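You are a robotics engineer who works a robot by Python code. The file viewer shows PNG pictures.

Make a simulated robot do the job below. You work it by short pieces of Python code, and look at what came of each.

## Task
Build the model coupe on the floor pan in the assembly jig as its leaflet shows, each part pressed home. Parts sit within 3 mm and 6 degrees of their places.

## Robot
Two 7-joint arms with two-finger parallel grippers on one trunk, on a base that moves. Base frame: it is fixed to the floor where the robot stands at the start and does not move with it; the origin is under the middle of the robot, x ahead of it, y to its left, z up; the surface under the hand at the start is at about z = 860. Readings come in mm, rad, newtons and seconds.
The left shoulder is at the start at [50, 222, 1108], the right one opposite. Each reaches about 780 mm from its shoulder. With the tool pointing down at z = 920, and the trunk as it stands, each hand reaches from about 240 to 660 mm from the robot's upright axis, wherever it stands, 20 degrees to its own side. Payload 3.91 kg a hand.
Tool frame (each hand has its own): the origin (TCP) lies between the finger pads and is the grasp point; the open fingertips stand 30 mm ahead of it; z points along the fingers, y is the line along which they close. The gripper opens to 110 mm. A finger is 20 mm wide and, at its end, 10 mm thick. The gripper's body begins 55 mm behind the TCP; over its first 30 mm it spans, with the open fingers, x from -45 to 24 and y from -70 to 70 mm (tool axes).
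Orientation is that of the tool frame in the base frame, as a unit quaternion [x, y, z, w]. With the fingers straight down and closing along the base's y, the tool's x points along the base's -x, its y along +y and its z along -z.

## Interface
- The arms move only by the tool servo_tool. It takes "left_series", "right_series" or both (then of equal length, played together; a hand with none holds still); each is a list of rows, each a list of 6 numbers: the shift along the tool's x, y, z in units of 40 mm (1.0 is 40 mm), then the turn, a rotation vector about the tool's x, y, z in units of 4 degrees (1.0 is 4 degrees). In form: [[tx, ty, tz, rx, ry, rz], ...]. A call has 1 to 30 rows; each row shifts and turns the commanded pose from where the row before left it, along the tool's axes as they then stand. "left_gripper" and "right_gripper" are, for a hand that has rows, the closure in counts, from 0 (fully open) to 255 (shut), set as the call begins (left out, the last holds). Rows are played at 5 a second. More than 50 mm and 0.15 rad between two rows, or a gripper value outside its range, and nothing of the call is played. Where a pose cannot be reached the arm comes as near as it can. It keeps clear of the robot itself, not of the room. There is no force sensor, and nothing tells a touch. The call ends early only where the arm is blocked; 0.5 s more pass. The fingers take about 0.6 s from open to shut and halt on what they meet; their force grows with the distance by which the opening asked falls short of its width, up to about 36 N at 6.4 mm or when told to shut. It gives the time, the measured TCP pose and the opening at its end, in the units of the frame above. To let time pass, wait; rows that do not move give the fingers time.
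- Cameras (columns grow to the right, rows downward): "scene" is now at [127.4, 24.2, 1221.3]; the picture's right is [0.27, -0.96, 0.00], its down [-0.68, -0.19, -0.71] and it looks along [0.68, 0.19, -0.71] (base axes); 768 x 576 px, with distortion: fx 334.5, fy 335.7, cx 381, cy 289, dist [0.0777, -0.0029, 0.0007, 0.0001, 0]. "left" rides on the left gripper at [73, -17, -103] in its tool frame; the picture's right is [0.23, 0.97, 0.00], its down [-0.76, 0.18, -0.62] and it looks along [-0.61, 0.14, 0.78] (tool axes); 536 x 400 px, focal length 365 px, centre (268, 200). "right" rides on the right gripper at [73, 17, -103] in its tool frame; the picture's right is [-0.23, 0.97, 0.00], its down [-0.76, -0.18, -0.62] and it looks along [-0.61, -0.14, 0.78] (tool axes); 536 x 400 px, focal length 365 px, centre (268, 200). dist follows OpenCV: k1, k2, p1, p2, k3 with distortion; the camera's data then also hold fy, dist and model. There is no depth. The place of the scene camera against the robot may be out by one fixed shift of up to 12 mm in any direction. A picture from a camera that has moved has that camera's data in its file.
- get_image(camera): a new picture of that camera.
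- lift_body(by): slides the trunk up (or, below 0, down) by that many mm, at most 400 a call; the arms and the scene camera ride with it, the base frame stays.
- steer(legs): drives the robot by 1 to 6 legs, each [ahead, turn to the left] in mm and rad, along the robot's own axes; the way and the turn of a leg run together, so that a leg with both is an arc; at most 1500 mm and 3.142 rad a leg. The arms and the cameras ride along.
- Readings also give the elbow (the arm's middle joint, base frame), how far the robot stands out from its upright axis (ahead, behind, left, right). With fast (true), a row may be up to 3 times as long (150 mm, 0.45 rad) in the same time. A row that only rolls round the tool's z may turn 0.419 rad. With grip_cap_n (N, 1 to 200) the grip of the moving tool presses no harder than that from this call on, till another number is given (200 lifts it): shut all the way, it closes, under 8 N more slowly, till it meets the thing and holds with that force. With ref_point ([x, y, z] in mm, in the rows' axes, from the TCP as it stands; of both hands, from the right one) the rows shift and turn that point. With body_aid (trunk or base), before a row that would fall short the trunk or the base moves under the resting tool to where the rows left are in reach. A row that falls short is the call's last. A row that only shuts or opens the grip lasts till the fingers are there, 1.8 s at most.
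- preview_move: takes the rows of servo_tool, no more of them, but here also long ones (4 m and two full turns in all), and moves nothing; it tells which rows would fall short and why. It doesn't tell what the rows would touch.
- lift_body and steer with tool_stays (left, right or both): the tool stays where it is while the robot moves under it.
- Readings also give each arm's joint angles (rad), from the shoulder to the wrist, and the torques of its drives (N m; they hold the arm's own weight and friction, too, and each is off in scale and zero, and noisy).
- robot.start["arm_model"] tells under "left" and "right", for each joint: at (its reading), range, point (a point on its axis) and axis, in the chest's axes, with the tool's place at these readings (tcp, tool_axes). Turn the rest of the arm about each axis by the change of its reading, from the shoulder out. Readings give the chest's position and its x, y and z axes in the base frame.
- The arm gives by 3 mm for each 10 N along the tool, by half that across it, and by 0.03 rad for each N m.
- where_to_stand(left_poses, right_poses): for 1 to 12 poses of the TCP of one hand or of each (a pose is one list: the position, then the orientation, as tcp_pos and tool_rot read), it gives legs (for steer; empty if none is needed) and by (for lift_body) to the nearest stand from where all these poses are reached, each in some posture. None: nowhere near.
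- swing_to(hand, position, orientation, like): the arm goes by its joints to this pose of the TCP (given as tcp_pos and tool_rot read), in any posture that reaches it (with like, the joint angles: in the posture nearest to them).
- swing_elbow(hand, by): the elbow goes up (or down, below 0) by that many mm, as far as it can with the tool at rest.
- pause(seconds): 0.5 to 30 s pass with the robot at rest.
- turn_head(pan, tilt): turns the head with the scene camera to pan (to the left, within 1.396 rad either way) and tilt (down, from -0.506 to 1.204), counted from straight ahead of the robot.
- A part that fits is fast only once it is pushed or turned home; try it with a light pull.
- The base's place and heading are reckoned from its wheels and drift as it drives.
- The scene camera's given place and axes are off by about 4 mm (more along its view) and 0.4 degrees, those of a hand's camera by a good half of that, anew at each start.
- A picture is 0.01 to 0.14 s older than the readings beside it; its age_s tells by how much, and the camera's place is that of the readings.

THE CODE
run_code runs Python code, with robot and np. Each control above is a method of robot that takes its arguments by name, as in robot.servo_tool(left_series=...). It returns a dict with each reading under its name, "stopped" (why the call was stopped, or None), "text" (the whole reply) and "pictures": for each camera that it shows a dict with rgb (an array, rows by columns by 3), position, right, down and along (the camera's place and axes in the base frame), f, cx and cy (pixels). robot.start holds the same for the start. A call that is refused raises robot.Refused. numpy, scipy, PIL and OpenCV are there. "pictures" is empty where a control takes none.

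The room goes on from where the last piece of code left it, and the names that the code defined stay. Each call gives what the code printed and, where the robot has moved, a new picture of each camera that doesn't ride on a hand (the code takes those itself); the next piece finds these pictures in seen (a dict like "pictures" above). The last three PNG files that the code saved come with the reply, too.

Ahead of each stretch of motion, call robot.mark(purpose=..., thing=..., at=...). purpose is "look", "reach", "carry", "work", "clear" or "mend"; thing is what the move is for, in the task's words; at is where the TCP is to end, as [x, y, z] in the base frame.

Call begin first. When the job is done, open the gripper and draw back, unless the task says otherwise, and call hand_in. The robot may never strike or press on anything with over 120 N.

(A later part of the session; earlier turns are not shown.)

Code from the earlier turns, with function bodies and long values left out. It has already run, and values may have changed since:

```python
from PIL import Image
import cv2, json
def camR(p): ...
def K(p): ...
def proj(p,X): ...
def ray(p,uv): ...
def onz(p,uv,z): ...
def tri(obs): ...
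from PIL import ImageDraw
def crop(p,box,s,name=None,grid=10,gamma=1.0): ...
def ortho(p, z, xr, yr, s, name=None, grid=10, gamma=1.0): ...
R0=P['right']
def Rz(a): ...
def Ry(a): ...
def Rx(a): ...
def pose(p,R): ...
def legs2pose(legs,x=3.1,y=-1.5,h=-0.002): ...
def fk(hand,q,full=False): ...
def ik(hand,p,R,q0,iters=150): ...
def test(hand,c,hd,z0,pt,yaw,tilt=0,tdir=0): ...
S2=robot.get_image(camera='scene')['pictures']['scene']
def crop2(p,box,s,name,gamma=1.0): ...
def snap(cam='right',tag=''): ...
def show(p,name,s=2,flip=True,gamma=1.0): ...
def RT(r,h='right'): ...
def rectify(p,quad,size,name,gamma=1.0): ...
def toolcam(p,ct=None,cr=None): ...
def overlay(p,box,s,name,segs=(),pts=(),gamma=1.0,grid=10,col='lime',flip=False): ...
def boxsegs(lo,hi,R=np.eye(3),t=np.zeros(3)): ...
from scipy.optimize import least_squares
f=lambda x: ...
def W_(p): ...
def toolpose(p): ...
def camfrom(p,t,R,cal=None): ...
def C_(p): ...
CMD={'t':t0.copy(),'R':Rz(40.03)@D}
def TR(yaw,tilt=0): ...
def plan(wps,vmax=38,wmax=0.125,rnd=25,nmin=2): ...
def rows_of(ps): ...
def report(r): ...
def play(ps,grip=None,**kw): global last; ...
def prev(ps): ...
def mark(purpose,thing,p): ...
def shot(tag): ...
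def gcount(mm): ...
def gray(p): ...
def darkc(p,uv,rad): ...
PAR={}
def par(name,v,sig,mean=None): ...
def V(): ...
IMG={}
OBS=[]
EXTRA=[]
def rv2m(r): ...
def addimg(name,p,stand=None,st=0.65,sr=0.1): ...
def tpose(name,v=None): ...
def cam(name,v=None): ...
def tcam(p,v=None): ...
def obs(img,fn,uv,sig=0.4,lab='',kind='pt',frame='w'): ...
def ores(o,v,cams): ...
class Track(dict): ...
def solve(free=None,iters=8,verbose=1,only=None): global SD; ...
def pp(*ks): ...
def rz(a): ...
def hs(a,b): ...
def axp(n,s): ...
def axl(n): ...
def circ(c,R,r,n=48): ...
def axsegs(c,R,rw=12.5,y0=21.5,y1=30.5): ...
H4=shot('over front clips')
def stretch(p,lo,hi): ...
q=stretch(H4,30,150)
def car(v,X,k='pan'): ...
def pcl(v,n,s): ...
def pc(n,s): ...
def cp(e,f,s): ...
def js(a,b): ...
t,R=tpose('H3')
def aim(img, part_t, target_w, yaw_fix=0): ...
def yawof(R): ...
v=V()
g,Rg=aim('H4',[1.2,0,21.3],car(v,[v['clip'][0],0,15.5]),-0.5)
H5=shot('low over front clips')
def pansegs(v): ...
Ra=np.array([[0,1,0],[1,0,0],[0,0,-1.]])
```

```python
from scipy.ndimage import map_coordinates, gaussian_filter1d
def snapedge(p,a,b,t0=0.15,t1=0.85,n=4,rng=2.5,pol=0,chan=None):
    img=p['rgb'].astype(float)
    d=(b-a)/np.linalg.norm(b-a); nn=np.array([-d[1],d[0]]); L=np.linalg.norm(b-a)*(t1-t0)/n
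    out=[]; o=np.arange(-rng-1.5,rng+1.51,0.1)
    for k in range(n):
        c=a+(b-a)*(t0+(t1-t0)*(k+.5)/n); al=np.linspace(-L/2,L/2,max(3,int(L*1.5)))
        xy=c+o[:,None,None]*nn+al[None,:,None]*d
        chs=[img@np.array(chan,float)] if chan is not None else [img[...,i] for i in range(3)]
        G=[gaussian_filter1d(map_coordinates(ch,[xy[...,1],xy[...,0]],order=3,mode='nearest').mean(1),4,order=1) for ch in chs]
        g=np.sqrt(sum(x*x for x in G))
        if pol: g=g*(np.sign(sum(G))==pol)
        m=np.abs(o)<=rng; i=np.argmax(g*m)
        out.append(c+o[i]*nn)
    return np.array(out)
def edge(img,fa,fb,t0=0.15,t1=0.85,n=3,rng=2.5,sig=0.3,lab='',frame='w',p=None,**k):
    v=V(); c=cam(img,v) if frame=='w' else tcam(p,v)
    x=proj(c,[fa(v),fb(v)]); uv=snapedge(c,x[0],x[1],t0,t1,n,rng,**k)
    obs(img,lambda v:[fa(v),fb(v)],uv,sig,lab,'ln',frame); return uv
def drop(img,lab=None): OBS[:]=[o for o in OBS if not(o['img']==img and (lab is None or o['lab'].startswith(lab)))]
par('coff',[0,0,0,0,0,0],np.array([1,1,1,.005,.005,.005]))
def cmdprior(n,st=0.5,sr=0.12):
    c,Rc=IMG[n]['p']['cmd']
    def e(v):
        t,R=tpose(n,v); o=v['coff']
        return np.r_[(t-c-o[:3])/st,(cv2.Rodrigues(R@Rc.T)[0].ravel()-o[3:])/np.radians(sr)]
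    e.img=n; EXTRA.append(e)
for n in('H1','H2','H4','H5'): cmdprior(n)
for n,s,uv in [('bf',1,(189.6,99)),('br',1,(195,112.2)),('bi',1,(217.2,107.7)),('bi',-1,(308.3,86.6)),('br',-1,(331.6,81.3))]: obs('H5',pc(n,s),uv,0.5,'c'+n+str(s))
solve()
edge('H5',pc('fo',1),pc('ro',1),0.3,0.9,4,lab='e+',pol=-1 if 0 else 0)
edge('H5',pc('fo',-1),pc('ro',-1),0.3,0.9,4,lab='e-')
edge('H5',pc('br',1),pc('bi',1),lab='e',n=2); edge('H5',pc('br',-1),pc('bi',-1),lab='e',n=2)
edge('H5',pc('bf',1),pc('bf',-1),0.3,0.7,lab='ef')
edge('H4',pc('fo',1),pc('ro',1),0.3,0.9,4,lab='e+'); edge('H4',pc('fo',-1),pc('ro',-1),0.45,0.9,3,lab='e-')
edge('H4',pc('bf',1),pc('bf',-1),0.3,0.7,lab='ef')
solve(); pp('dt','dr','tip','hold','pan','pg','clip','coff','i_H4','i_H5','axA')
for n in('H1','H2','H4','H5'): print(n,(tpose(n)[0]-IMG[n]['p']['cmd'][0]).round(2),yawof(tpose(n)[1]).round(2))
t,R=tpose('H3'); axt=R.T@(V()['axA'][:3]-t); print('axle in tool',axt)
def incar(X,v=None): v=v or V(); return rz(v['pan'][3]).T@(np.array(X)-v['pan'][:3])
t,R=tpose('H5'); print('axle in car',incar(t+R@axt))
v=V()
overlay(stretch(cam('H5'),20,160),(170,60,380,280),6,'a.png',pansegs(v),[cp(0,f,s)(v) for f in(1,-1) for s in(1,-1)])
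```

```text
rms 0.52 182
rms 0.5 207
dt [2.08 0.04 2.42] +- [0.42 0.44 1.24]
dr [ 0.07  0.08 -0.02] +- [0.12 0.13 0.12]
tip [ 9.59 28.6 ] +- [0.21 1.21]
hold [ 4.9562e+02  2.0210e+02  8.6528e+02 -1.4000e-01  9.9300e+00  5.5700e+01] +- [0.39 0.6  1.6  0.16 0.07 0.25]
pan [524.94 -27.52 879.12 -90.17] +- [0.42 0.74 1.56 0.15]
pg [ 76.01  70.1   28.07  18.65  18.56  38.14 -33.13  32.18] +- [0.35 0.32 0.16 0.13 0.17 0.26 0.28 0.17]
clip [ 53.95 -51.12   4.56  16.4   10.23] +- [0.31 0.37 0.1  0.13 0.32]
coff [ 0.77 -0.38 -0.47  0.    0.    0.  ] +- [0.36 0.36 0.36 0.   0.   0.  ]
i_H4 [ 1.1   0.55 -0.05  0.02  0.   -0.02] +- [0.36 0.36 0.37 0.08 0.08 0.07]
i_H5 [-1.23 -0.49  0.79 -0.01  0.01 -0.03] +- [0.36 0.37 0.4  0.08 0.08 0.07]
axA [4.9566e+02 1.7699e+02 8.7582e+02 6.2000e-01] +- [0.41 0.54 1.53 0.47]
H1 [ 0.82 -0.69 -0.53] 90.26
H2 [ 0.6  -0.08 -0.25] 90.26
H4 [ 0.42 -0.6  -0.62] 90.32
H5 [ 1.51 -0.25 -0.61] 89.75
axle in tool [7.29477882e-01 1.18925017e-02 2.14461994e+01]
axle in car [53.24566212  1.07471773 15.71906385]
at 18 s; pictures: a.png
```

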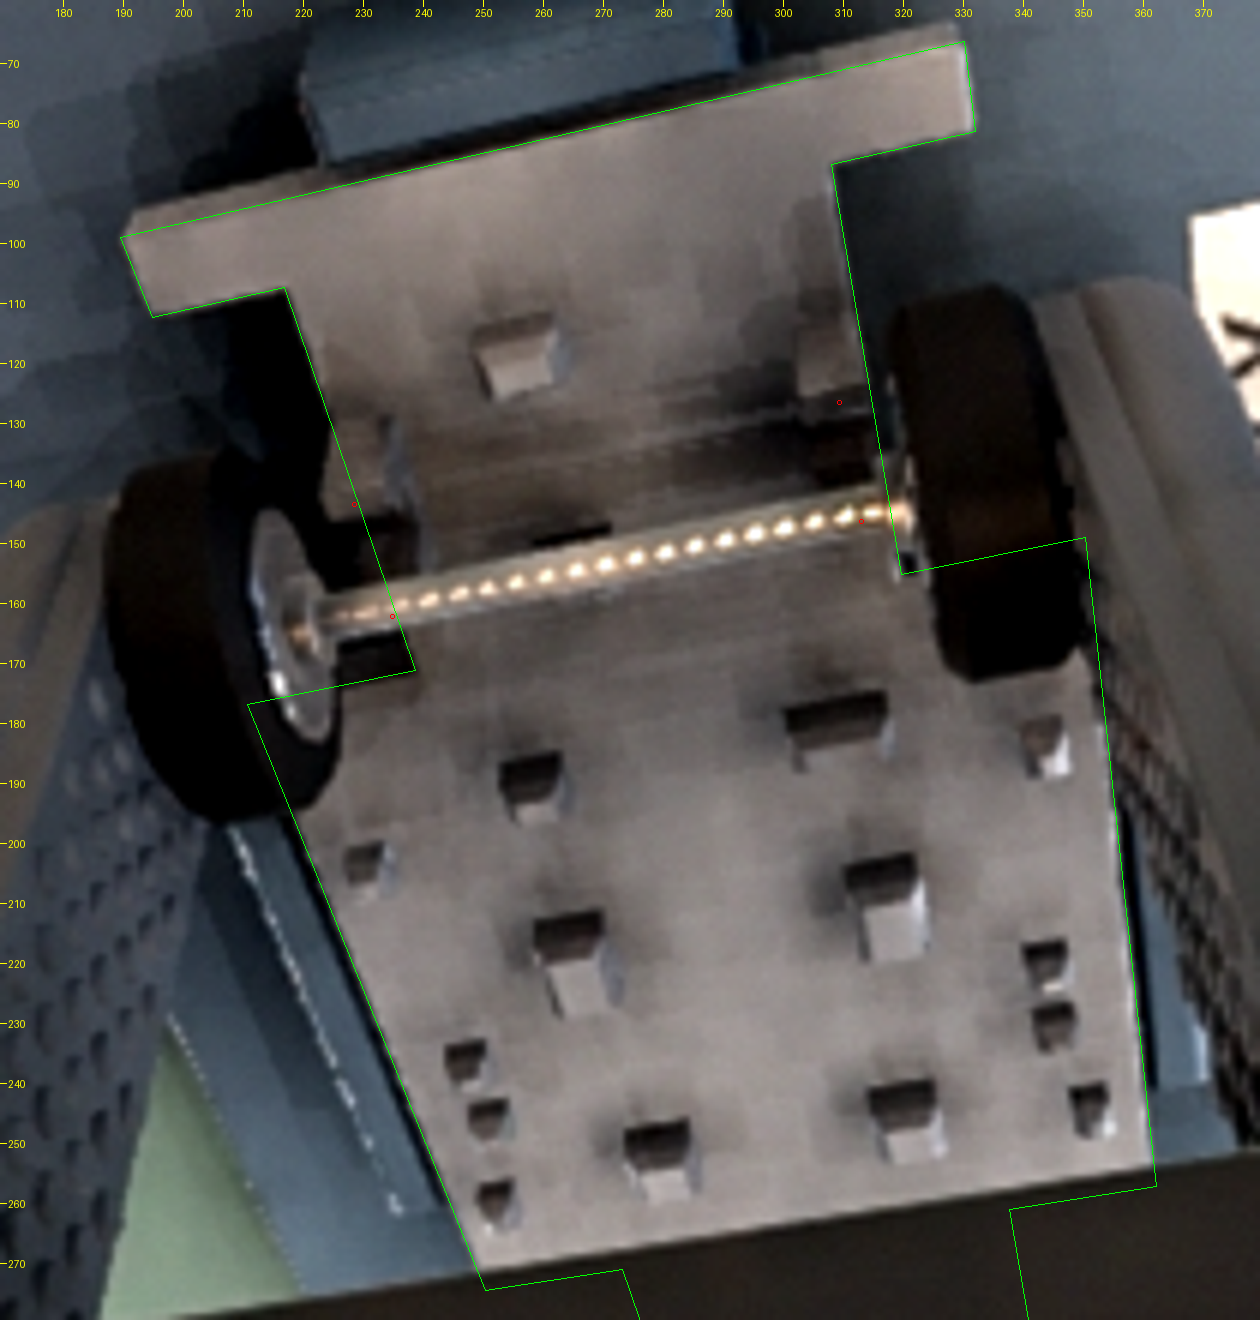

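```python
g,Rg=aim('H5',axt,car(v,[v['clip'][0],0,9.5])); print(g)
mark('carry','front axle',g)
play(plan([(g+[0,0,3.5],Rg)],nmin=1)+[(g,Rg)])
H6=shot('in the mouth of front clips'); addimg('H6',H6); cmdprior('H6')
def front_edges(n,rng=(5,2.5)):
    for r_ in rng:
        drop(n,'e')
        edge(n,pc('fo',1),pc('ro',1),0.35,0.75,3,r_,lab='e+',pol=-1); edge(n,pc('fo',-1),pc('ro',-1),0.35,0.75,3,r_,lab='e-',pol=1)
        edge(n,pc('br',1),pc('bi',1),lab='e',n=2,rng=r_,pol=1); edge(n,pc('br',-1),pc('bi',-1),lab='e',n=2,rng=r_,pol=-1)
        edge(n,pc('bf',1),pc('bf',-1),0.3,0.7,lab='ef',rng=r_,pol=1)
        edge(n,pc('bf',1),pc('br',1),lab='e',n=1,rng=r_,pol=-1); edge(n,pc('bf',-1),pc('br',-1),lab='e',n=1,rng=r_,pol=1)
        solve(free=['i_'+n],only=[n],iters=4)
solve(free=['i_H6'],only=['H6'],iters=2,verbose=0) if 0 else None
PAR['i_H6'][0][:3]=H6['cmd'][0]+(tpose('H5')[0]-H5['cmd'][0])-IMG['H6']['t']
overlay(stretch(cam('H6'),20,160),(170,60,380,280),6,'a.png',pansegs(v),[cp(0,f,s)(v) for f in(1,-1) for s in(1,-1)])
```

```text
[523.32117836 -80.52079766 910.67922217]
cmd [523.32 -80.52 910.68] meas-cmd [0.23 0.45 1.02] rot err deg [0.1  0.06 0.28] gap 59.0 stopped None clock 18.5
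  q [1.489, 1.363, -1.515, 2.491, -1.599, 1.567, -2.882] tau [3.7, -0.25, 6.1, 1.35, -0.24, -0.12, -0.19] elbow [ 577. -364. 1104.] chest z 1108.4
at 19 s; pictures: scene, a.png
```

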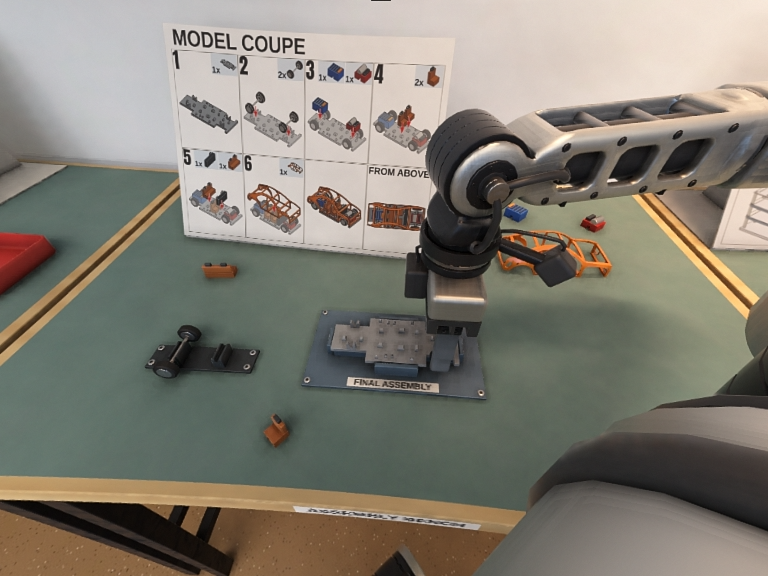

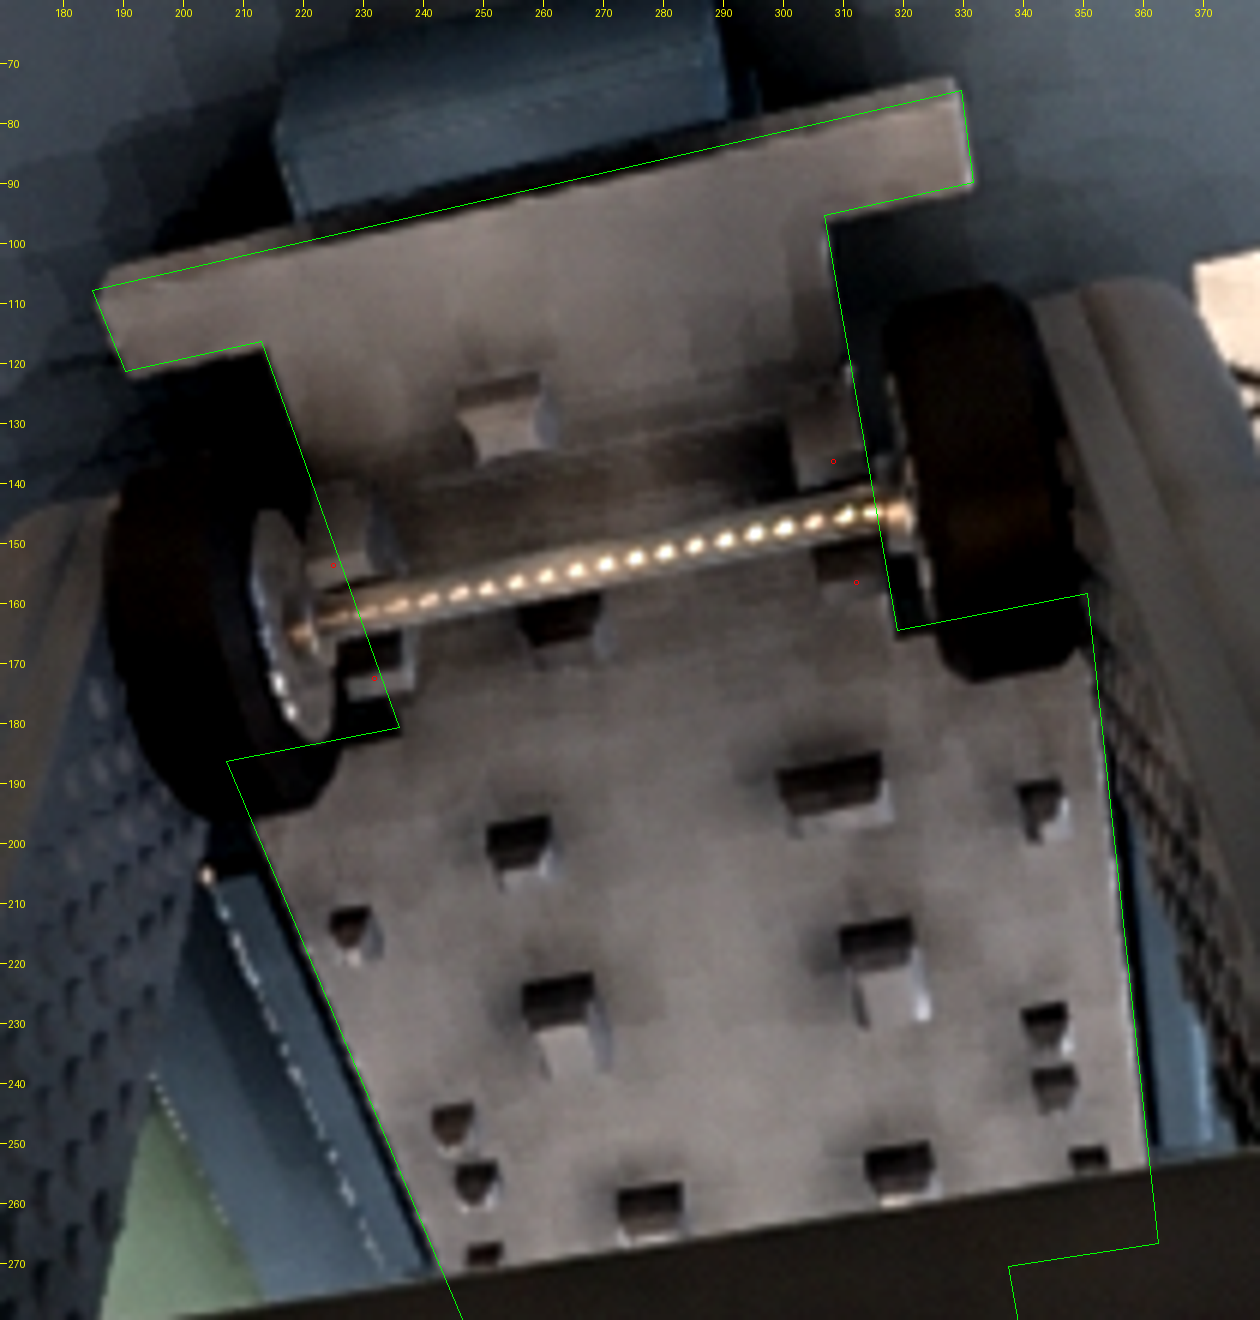

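```python
ORD=[('bf',1),('br',1),('bi',1),('fi',1),('fo',1),('ro',1),('ri',1),('r',1),('r',-1),('ri',-1),('ro',-1),('fo',-1),('fi',-1),('bi',-1),('br',-1),('bf',-1),('bf',1)]
def outline(n,spec,rngs=(4,2)):
    # edges in ORD order; pan is brighter than what lies outside
    for r_ in rngs:
        drop(n,'e')
        for i,t0,t1,k in spec: edge(n,pc(*ORD[i]),pc(*ORD[i+1]),t0,t1,k,r_,lab='e%d'%i,pol=-1)
        solve(free=['i_'+n],only=[n],iters=4,verbose=(r_==rngs[-1]))
def newimg(n,like=None,prior=True,st=0.8):
    p=shot(n); addimg(n,p,st=st)
    if prior: cmdprior(n)
    if like: PAR['i_'+n][0][:3]=p['cmd'][0]+(tpose(like)[0]-IMG[like]['p']['cmd'][0])-IMG[n]['t']
    return p
FRONT=[(0,.2,.8,1),(1,.15,.85,2),(4,.35,.7,3),(10,.3,.7,3),(13,.15,.85,2),(14,.2,.8,1),(15,.3,.7,3)]
outline('H6',FRONT); t,R=tpose('H6'); print('axle in car',incar(t+R@axt))
g0=CMD['t'].copy(); Rg=CMD['R']
mark('work','front axle: press home',g0-[0,0,6])
play([(g0-[0,0,d],Rg) for d in(3,6,9,12)])
H7=newimg('H7',prior=False)
outline('H7',FRONT,(6,2)); t,R=tpose('H7'); print('axle in car',incar(t+R@axt))
overlay(stretch(cam('H7'),10,140),(170,60,380,280),6,'a.png',pansegs(v),[cp(0,f,s)(v) for f in(1,-1) for s in(1,-1)])
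```

```text
rms 0.43 49
axle in car [54.36097497 -0.06155327  9.37909487]
cmd [523.32 -80.52 898.68] meas-cmd [1.14 0.84 9.42] rot err deg [0.1  0.06 0.28] gap 59.0 stopped None clock 19.8
  q [1.522, 1.361, -1.576, 2.487, -1.621, 1.545, -2.882] tau [0.41, -0.69, -0.27, 1.32, -0.26, -0.59, -0.2] elbow [ 579. -363. 1106.] chest z 1110.3
rms 0.44 49
axle in car [54.32989402 -0.12158131  6.45771575]
at 20 s; pictures: scene, a.png
```

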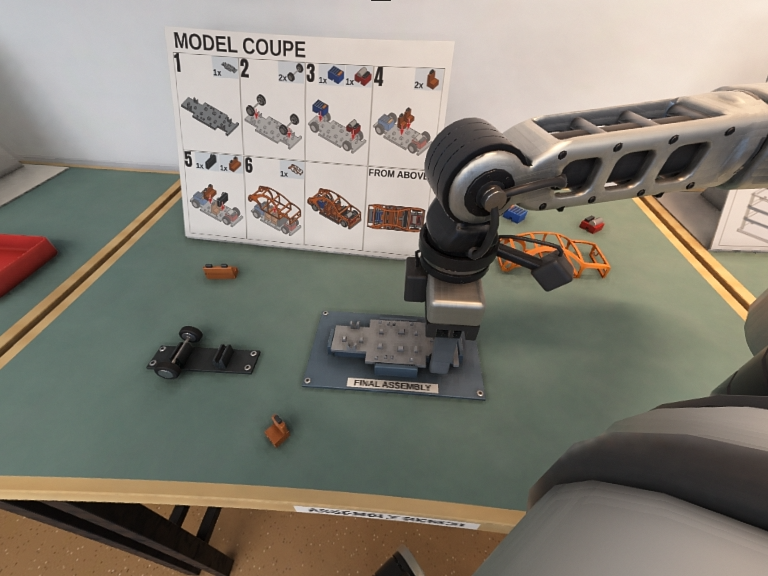

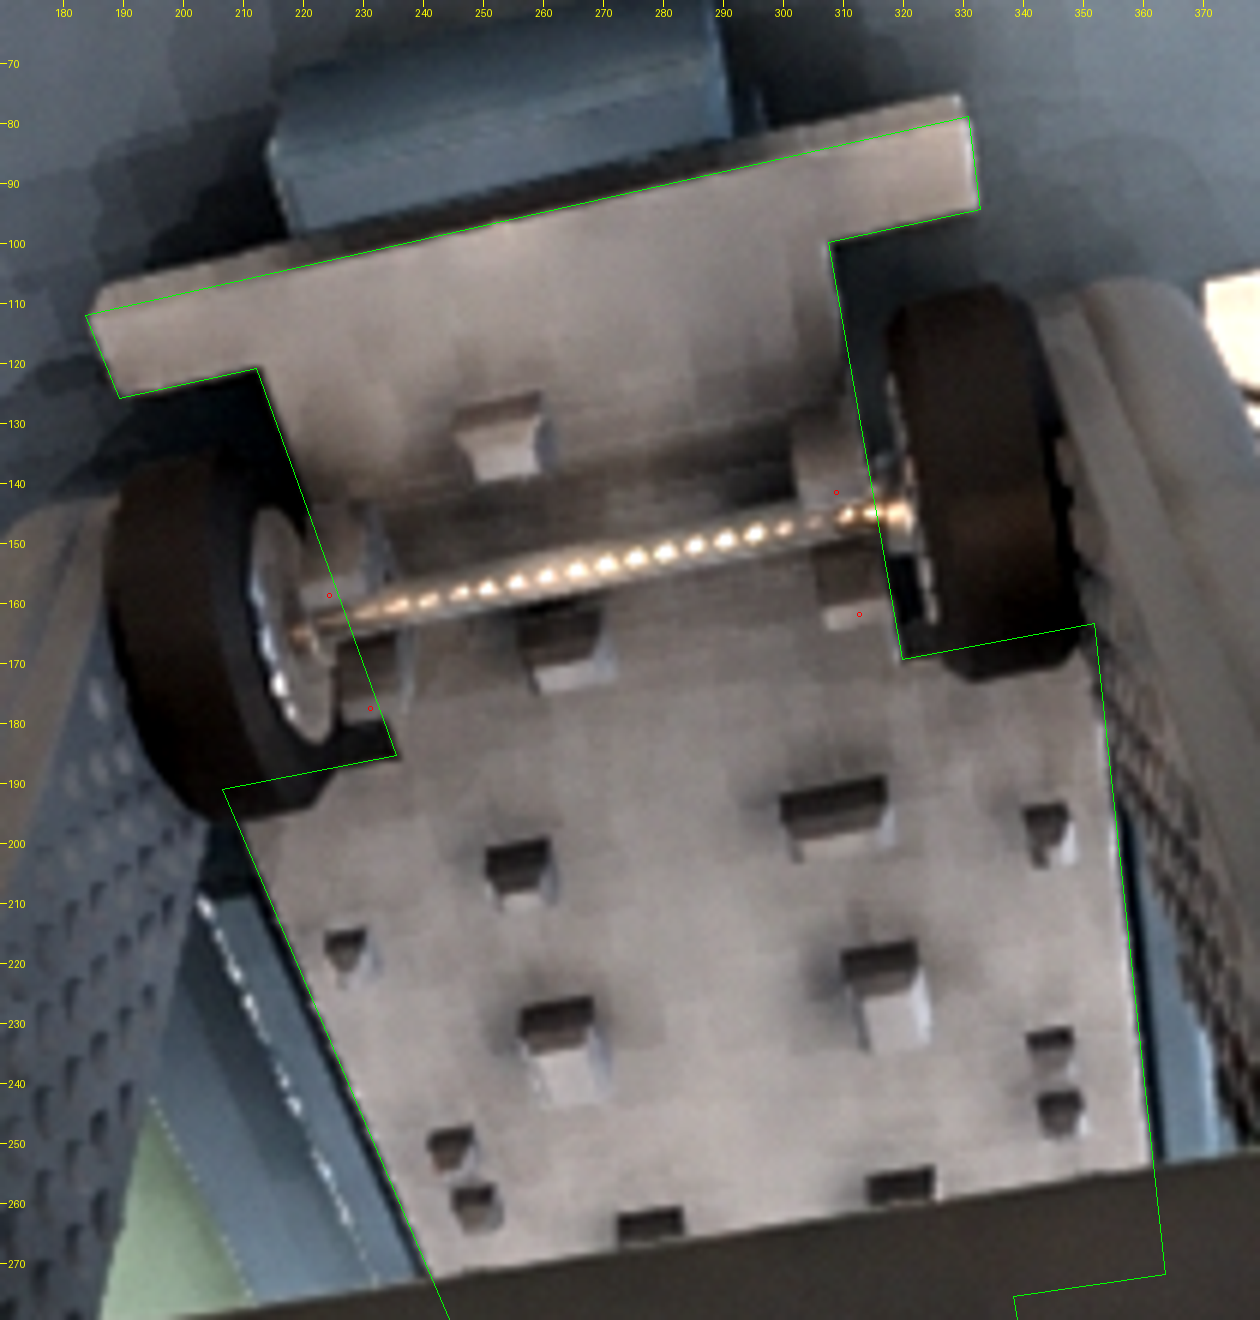

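```python
def pnp(p,X,uv):
    q0=W_(p)
    def mk(x):
        q=dict(q0); q['position']=q0['position']+x[:3]; q['right'],q['down'],q['along']=rv2m(x[3:])@camR(q0); return q
    s=least_squares(lambda x:np.r_[(proj(mk(x),X)-uv).ravel()/0.3,x[:3]/10,x[3:]/0.008],np.zeros(6))
    print('pnp',s.x[:3].round(1),np.degrees(s.x[3:]).round(2),(s.fun[:-6]*0.3).round(1)); return mk(s.x)
v=V()
X=[js(-1,-1)(v),js(-1,1)(v),js(1,1)(v),js(1,-1)(v)]
uv=[darkc(S2,g_,2.4) for g_ in [(227,478),(256.3,391.8),(408.6,387),(418.8,469.2)]]
b=lambda x,y:(215+x/7-.5,375+y/7-.5)
for n,s,xy in [('r',1,(357,224)),('ri',1,(615,212)),('ro',1,(628,142)),('fo',1,(1034,130)),('fi',1,(1035,194)),('r',-1,(297,431)),('ri',-1,(571,421)),('ro',-1,(559,501)),('fo',-1,(1030,484)),('fi',-1,(1030,401)),('bf',1,(1248,144)),('bf',-1,(1273,452))]:
    X.append(pc(n,s)(v)); uv.append(b(*xy))
cS2=pnp(S2,np.array(X),np.array(uv))
def plane(c,o,ax,ay,xr,yr,s,lo=0,hi=255,grid=2,lab=True):
    W=int((xr[1]-xr[0])*s);H=int((yr[1]-yr[0])*s)
    xx,yy=np.meshgrid(xr[0]+(np.arange(W)+.5)/s,yr[1]-(np.arange(H)+.5)/s)
    Xw=np.array(o)+xx.ravel()[:,None]*np.array(ax)+yy.ravel()[:,None]*np.array(ay)
    uv=proj(c,Xw).reshape(H,W,2).astype(np.float32)
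    a=cv2.remap(c['rgb'],uv[...,0],uv[...,1],cv2.INTER_CUBIC).astype(float)
    im=Image.fromarray(np.clip((a-lo)*255/(hi-lo),0,255).astype(np.uint8)); d=ImageDraw.Draw(im,'RGBA')
    for x in np.arange(np.ceil(xr[0]/grid)*grid,xr[1],grid):
        d.line([((x-xr[0])*s,0),((x-xr[0])*s,H)],fill=(255,255,0,40)); d.text(((x-xr[0])*s-6,0),'%g'%x,fill='yellow')
    for y in np.arange(np.ceil(yr[0]/grid)*grid,yr[1],grid):
        d.line([(0,(yr[1]-y)*s),(W,(yr[1]-y)*s)],fill=(255,255,0,40)); d.text((0,(yr[1]-y)*s-5),'%g'%y,fill='yellow')
    return im
def mont(ims,cols,name):
    w=max(i.width for i in ims);h=max(i.height for i in ims); rws=-(-len(ims)//cols)
    M=Image.new('RGB',(w*cols,h*rws))
    for k,i in enumerate(ims): M.paste(i,(k%cols*w,k//cols*h))
    M.save(name)
Q=rz(v['pan'][3]); ims=[]
for c in(cS2,cam('R0')):
    for e in(0,1):
        for y in(14.3,-18.6):
            ims.append(plane(c,car(v,[v['clip'][e],y,0]),Q[:,0],[0,0,1],(-10,10),(-4,18),17,30,170))
mont(ims,4,'a.png')
```

```text
pnp [  3.7  -0.4 -10.6] [-0.2  -0.43 -0.06] [ 0.2 -0.7 -0.1 -0.3  0.4 -0.   0.4 -0.5 -0.  -0.2 -0.1 -0.  -0.1  0.3
 -0.   0.  -0.3  0.4 -0.4  0.4  0.5 -0.2 -0.1  0.6 -0.3  0.2 -0.1  0.1
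  0.1  0.  -0.1 -0.1]
at 20 s; pictures: a.png
```

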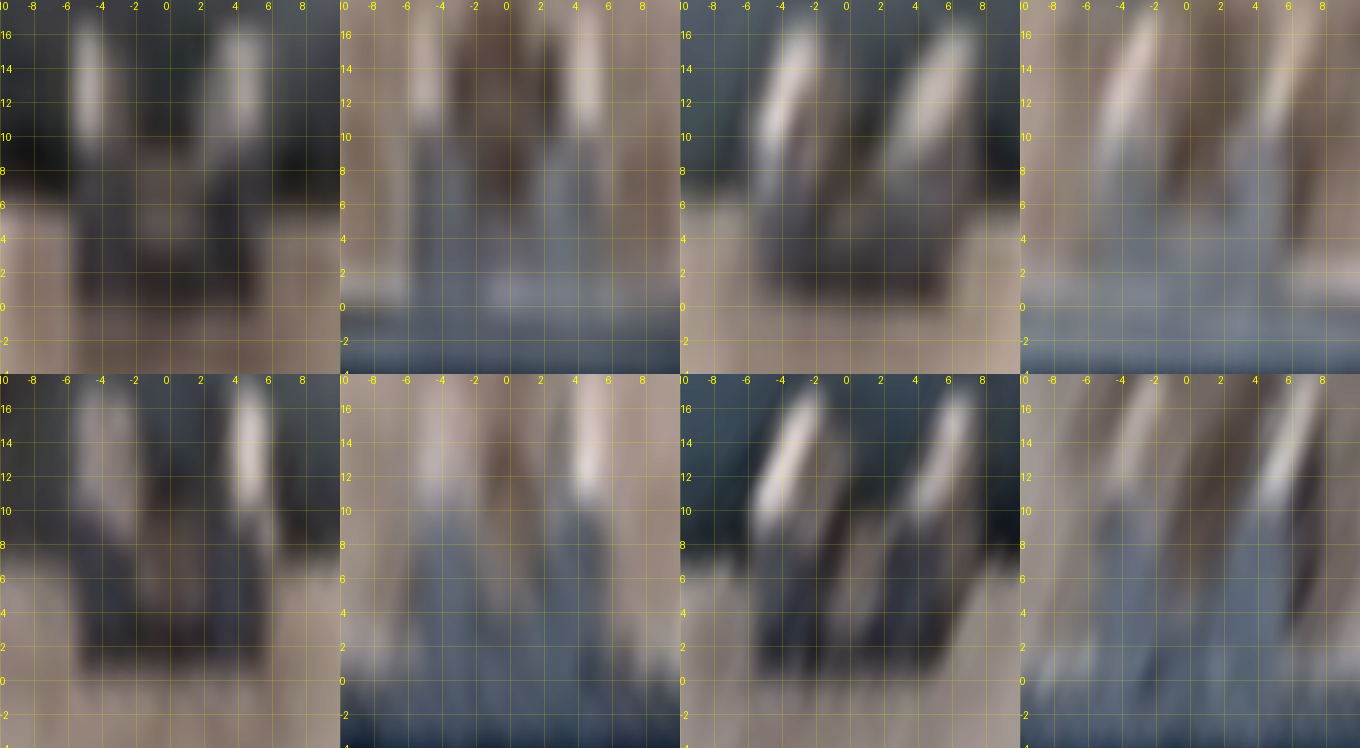

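```python
mark('work','front axle: press home',g0-[0,0,5])
play([(g0-[0,0,d],Rg) for d in(15,18)])
H8=newimg('H8',prior=False)
outline('H8',FRONT,(6,2)); t,R=tpose('H8'); print('axle in car',incar(t+R@axt))
mont([crop(stretch(p,10,140),(175,95,365,205),7) for p in(H7,H8)],1,'a.png')
```

```text
cmd [523.32 -80.52 892.68] meas-cmd [ 1.05  0.88 15.12] rot err deg [ 0.13 -0.19  0.44] gap 58.7 stopped None clock 20.4
  q [1.518, 1.363, -1.576, 2.487, -1.627, 1.543, -2.883] tau [-2.47, -0.87, -4.49, 0.89, -0.66, -1.09, -0.13] elbow [ 581. -366. 1105.] chest z 1111.0
rms 0.42 49
axle in car [54.33320727 -0.10126893  6.27372123]
at 20 s; pictures: scene, a.png
```

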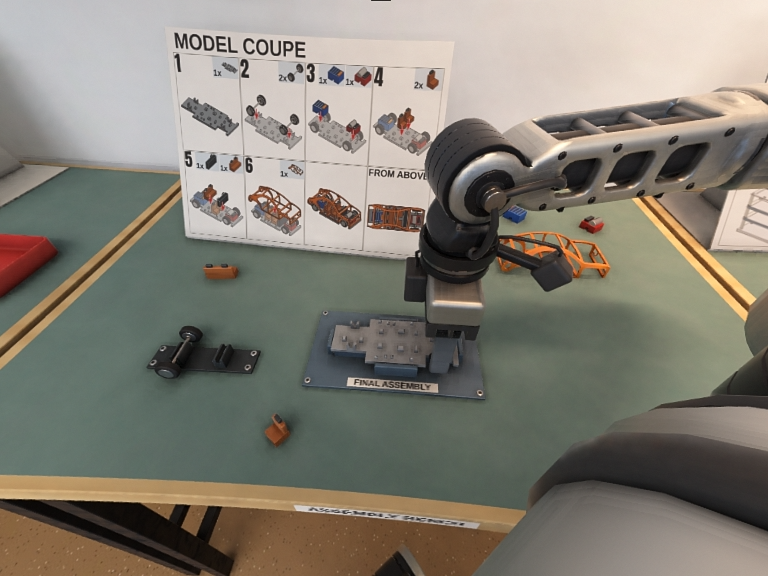

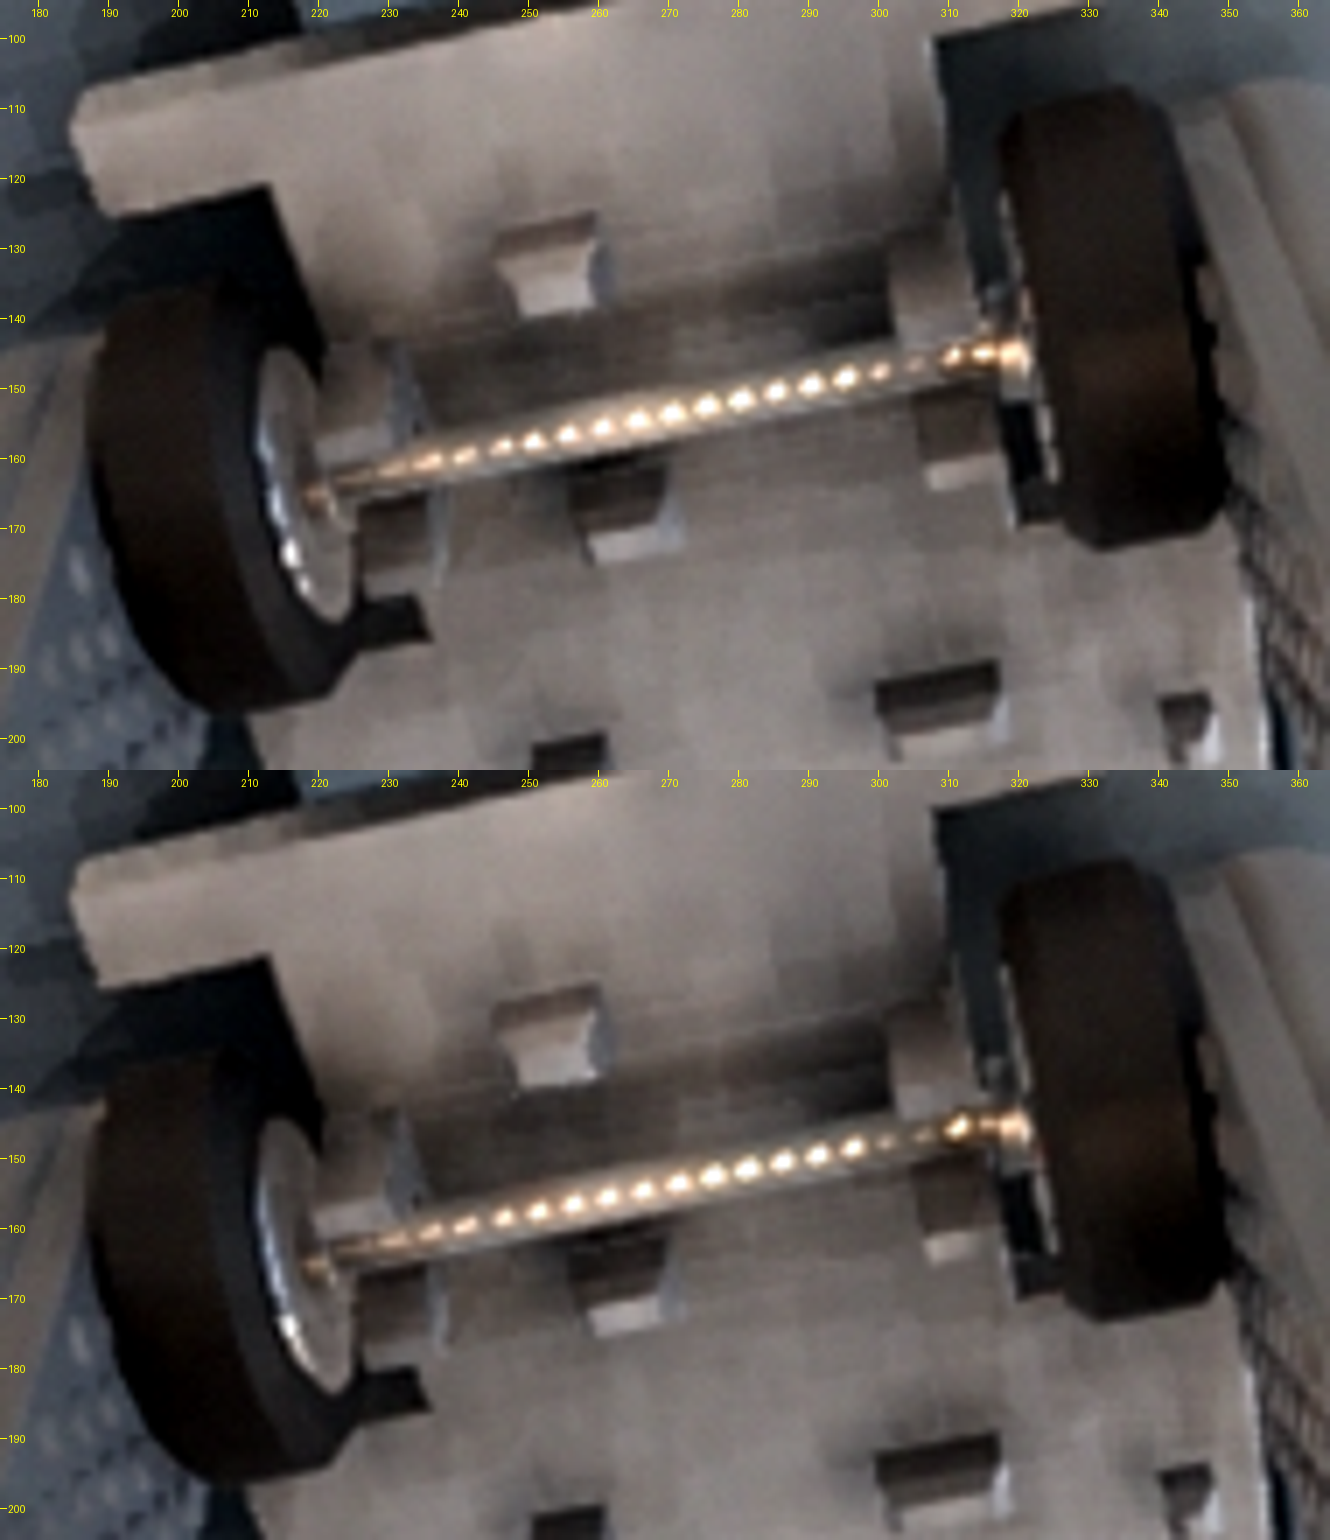

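```python
mark('work','front axle: light pull',g0-[0,0,1.3])
play([(g0-[0,0,d],Rg) for d in(11,5,2.5,1.3)])
H9=newimg('H9',prior=False)
outline('H9',FRONT,(6,2)); t,R=tpose('H9'); print('axle in car',incar(t+R@axt))
mont([crop(stretch(p,10,140),(140,60,400,205),5) for p in(H8,H9)],1,'a.png')
```

```text
cmd [523.32 -80.52 909.38] meas-cmd [1.07 0.11 3.32] rot err deg [0.1  0.06 0.28] gap 58.7 stopped None clock 21.6
  q [1.524, 1.363, -1.564, 2.491, -1.607, 1.552, -2.88] tau [4.61, 0.44, 6.26, 1.8, -0.17, -0.02, -0.21] elbow [ 581. -366. 1105.] chest z 1109.0
rms 0.42 49
axle in car [54.61081875 -0.10031724  8.47634753]
at 22 s; pictures: scene, a.png
```

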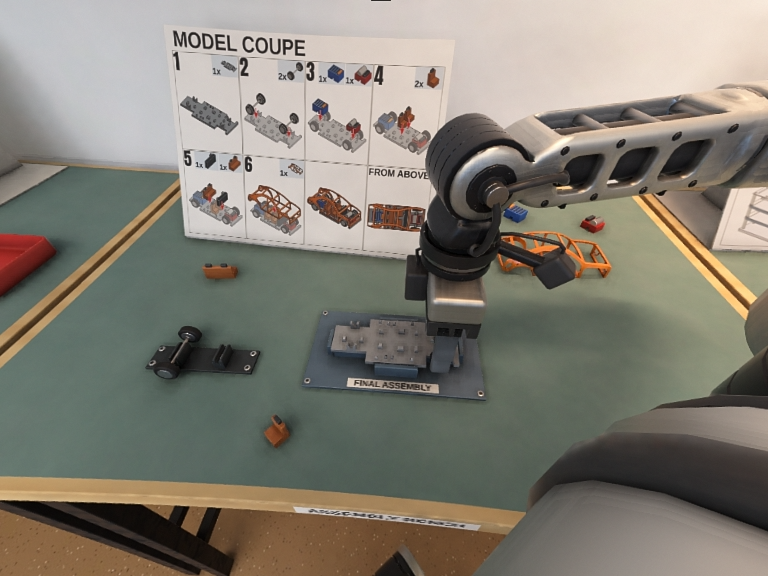

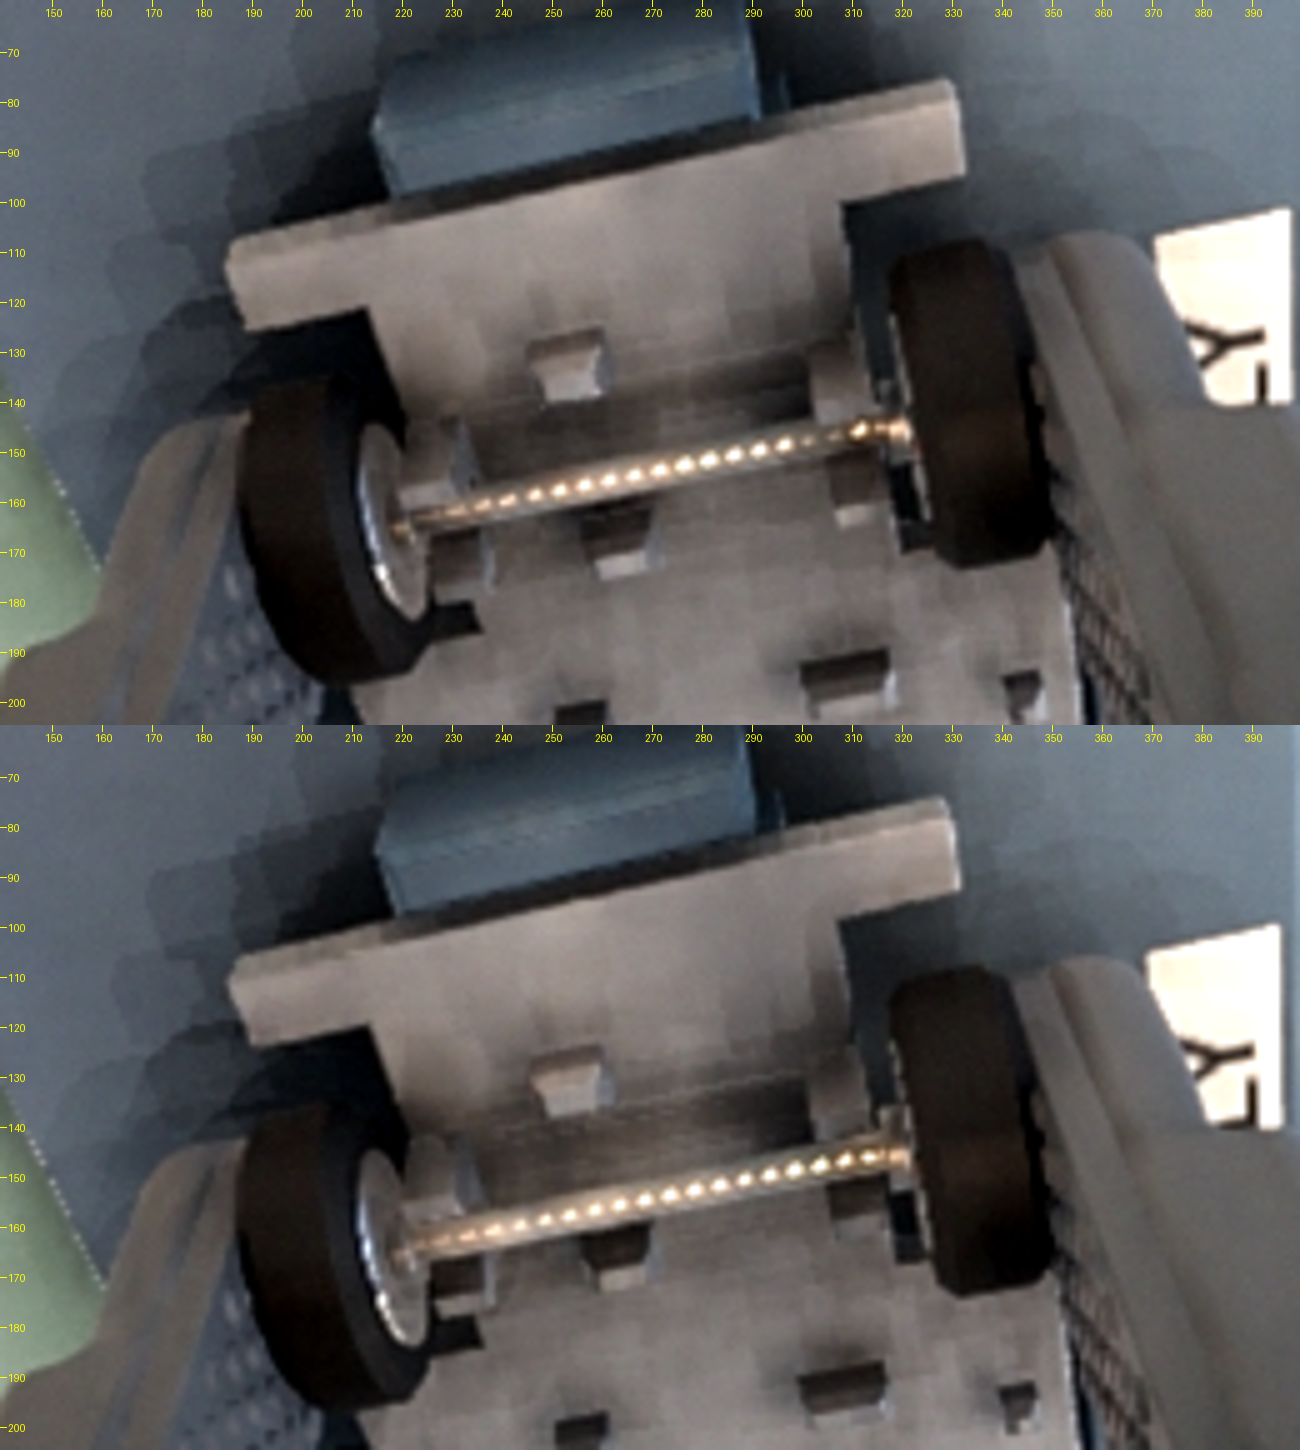

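```python
mark('mend','front axle: lift clear and press home again',g0-[0,0,3])
g1=g0+[0,0.15,0]
play([(g1+[0,0,d],Rg) for d in(2,4.5,4.5,1.5,-1.5,-3.5,-6,-9,-12,-14,-14)])
H10=newimg('H10',prior=False)
outline('H10',FRONT,(6,2)); t,R=tpose('H10'); print('axle in car',incar(t+R@axt))
mark('work','front axle: light pull',g0-[0,0,2])
play([(g1-[0,0,d],Rg) for d in(10,6.5,4.5,3.3,2.5,2.0)])
H11=newimg('H11',prior=False)
outline('H11',FRONT,(6,2)); t,R=tpose('H11'); print('axle in car',incar(t+R@axt))
def shift(a,b,box):
    A=gray(a)[box[1]:box[3],box[0]:box[2]]; w=np.eye(2,3,dtype=np.float32); w[0,2]=box[0]; w[1,2]=box[1]
    cc,w=cv2.findTransformECC(A,gray(b),w,cv2.MOTION_TRANSLATION,(3,100,1e-6),None,3); return (w[:,2]-box[:2]).round(2)
for p in(H6,H8,H9,H10,H11): print(p['tag'],'bumper',shift(H7,p,(290,70,340,104)),shift(H7,p,(180,98,222,130)),'peg',shift(H7,p,(245,195,270,215)),'label',shift(H7,p,(366,98,400,114)),'wheel',shift(H7,p,(326,160,350,167)))
mont([crop(stretch(p,10,140),(140,60,400,205),5) for p in(H10,H11)],1,'a.png')
```

```text
cmd [523.32 -80.37 896.68] meas-cmd [ 0.92  0.13 11.52] rot err deg [ 0.35 -0.32  0.44] gap 58.7 stopped None clock 23.9
  q [1.506, 1.363, -1.564, 2.489, -1.627, 1.545, -2.882] tau [0.04, -0.55, -0.7, 1.14, -0.33, -0.63, -0.22] elbow [ 582. -363. 1106.] chest z 1109.8
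rms 0.42 49
axle in car [54.33542982 -0.06774418  5.83774063]
cmd [523.32 -80.37 908.68] meas-cmd [ 1.94 -0.28  1.02] rot err deg [ 0.16 -0.03  0.28] gap 58.7 stopped None clock 25.2
  q [1.51, 1.363, -1.555, 2.489, -1.611, 1.552, -2.882] tau [4.5, 0.4, 6.51, 1.54, -0.12, 0.04, -0.14] elbow [ 582. -363. 1106.] chest z 1110.5
rms 0.41 49
axle in car [54.39073698  0.08205132  7.49527276]
in the mouth of front clips bumper [-0.83 -2.98] [ 1.06 -3.15] peg [ 0.22 -4.08] label [-1.9  -3.08] wheel [-0.53 -1.06]
H8 bumper [0.08 0.19] [-0.09  0.11] peg [-0.18  0.11] label [0.48 0.17] wheel [-0.12  0.22]
H9 bumper [-0.89 -1.47] [ 0.58 -1.5 ] peg [ 0.01 -2.32] label [-1.49 -1.62] wheel [0.13 0.52]
H10 bumper [0.29 0.52] [-0.08  0.55] peg [0.2  0.57] label [0.82 0.55] wheel [0.11 0.79]
H11 bumper [-0.24 -0.99] [ 0.52 -1.07] peg [ 0.07 -1.33] label [-0.43 -1.25] wheel [0.03 0.52]
at 25 s; pictures: scene, a.png
```

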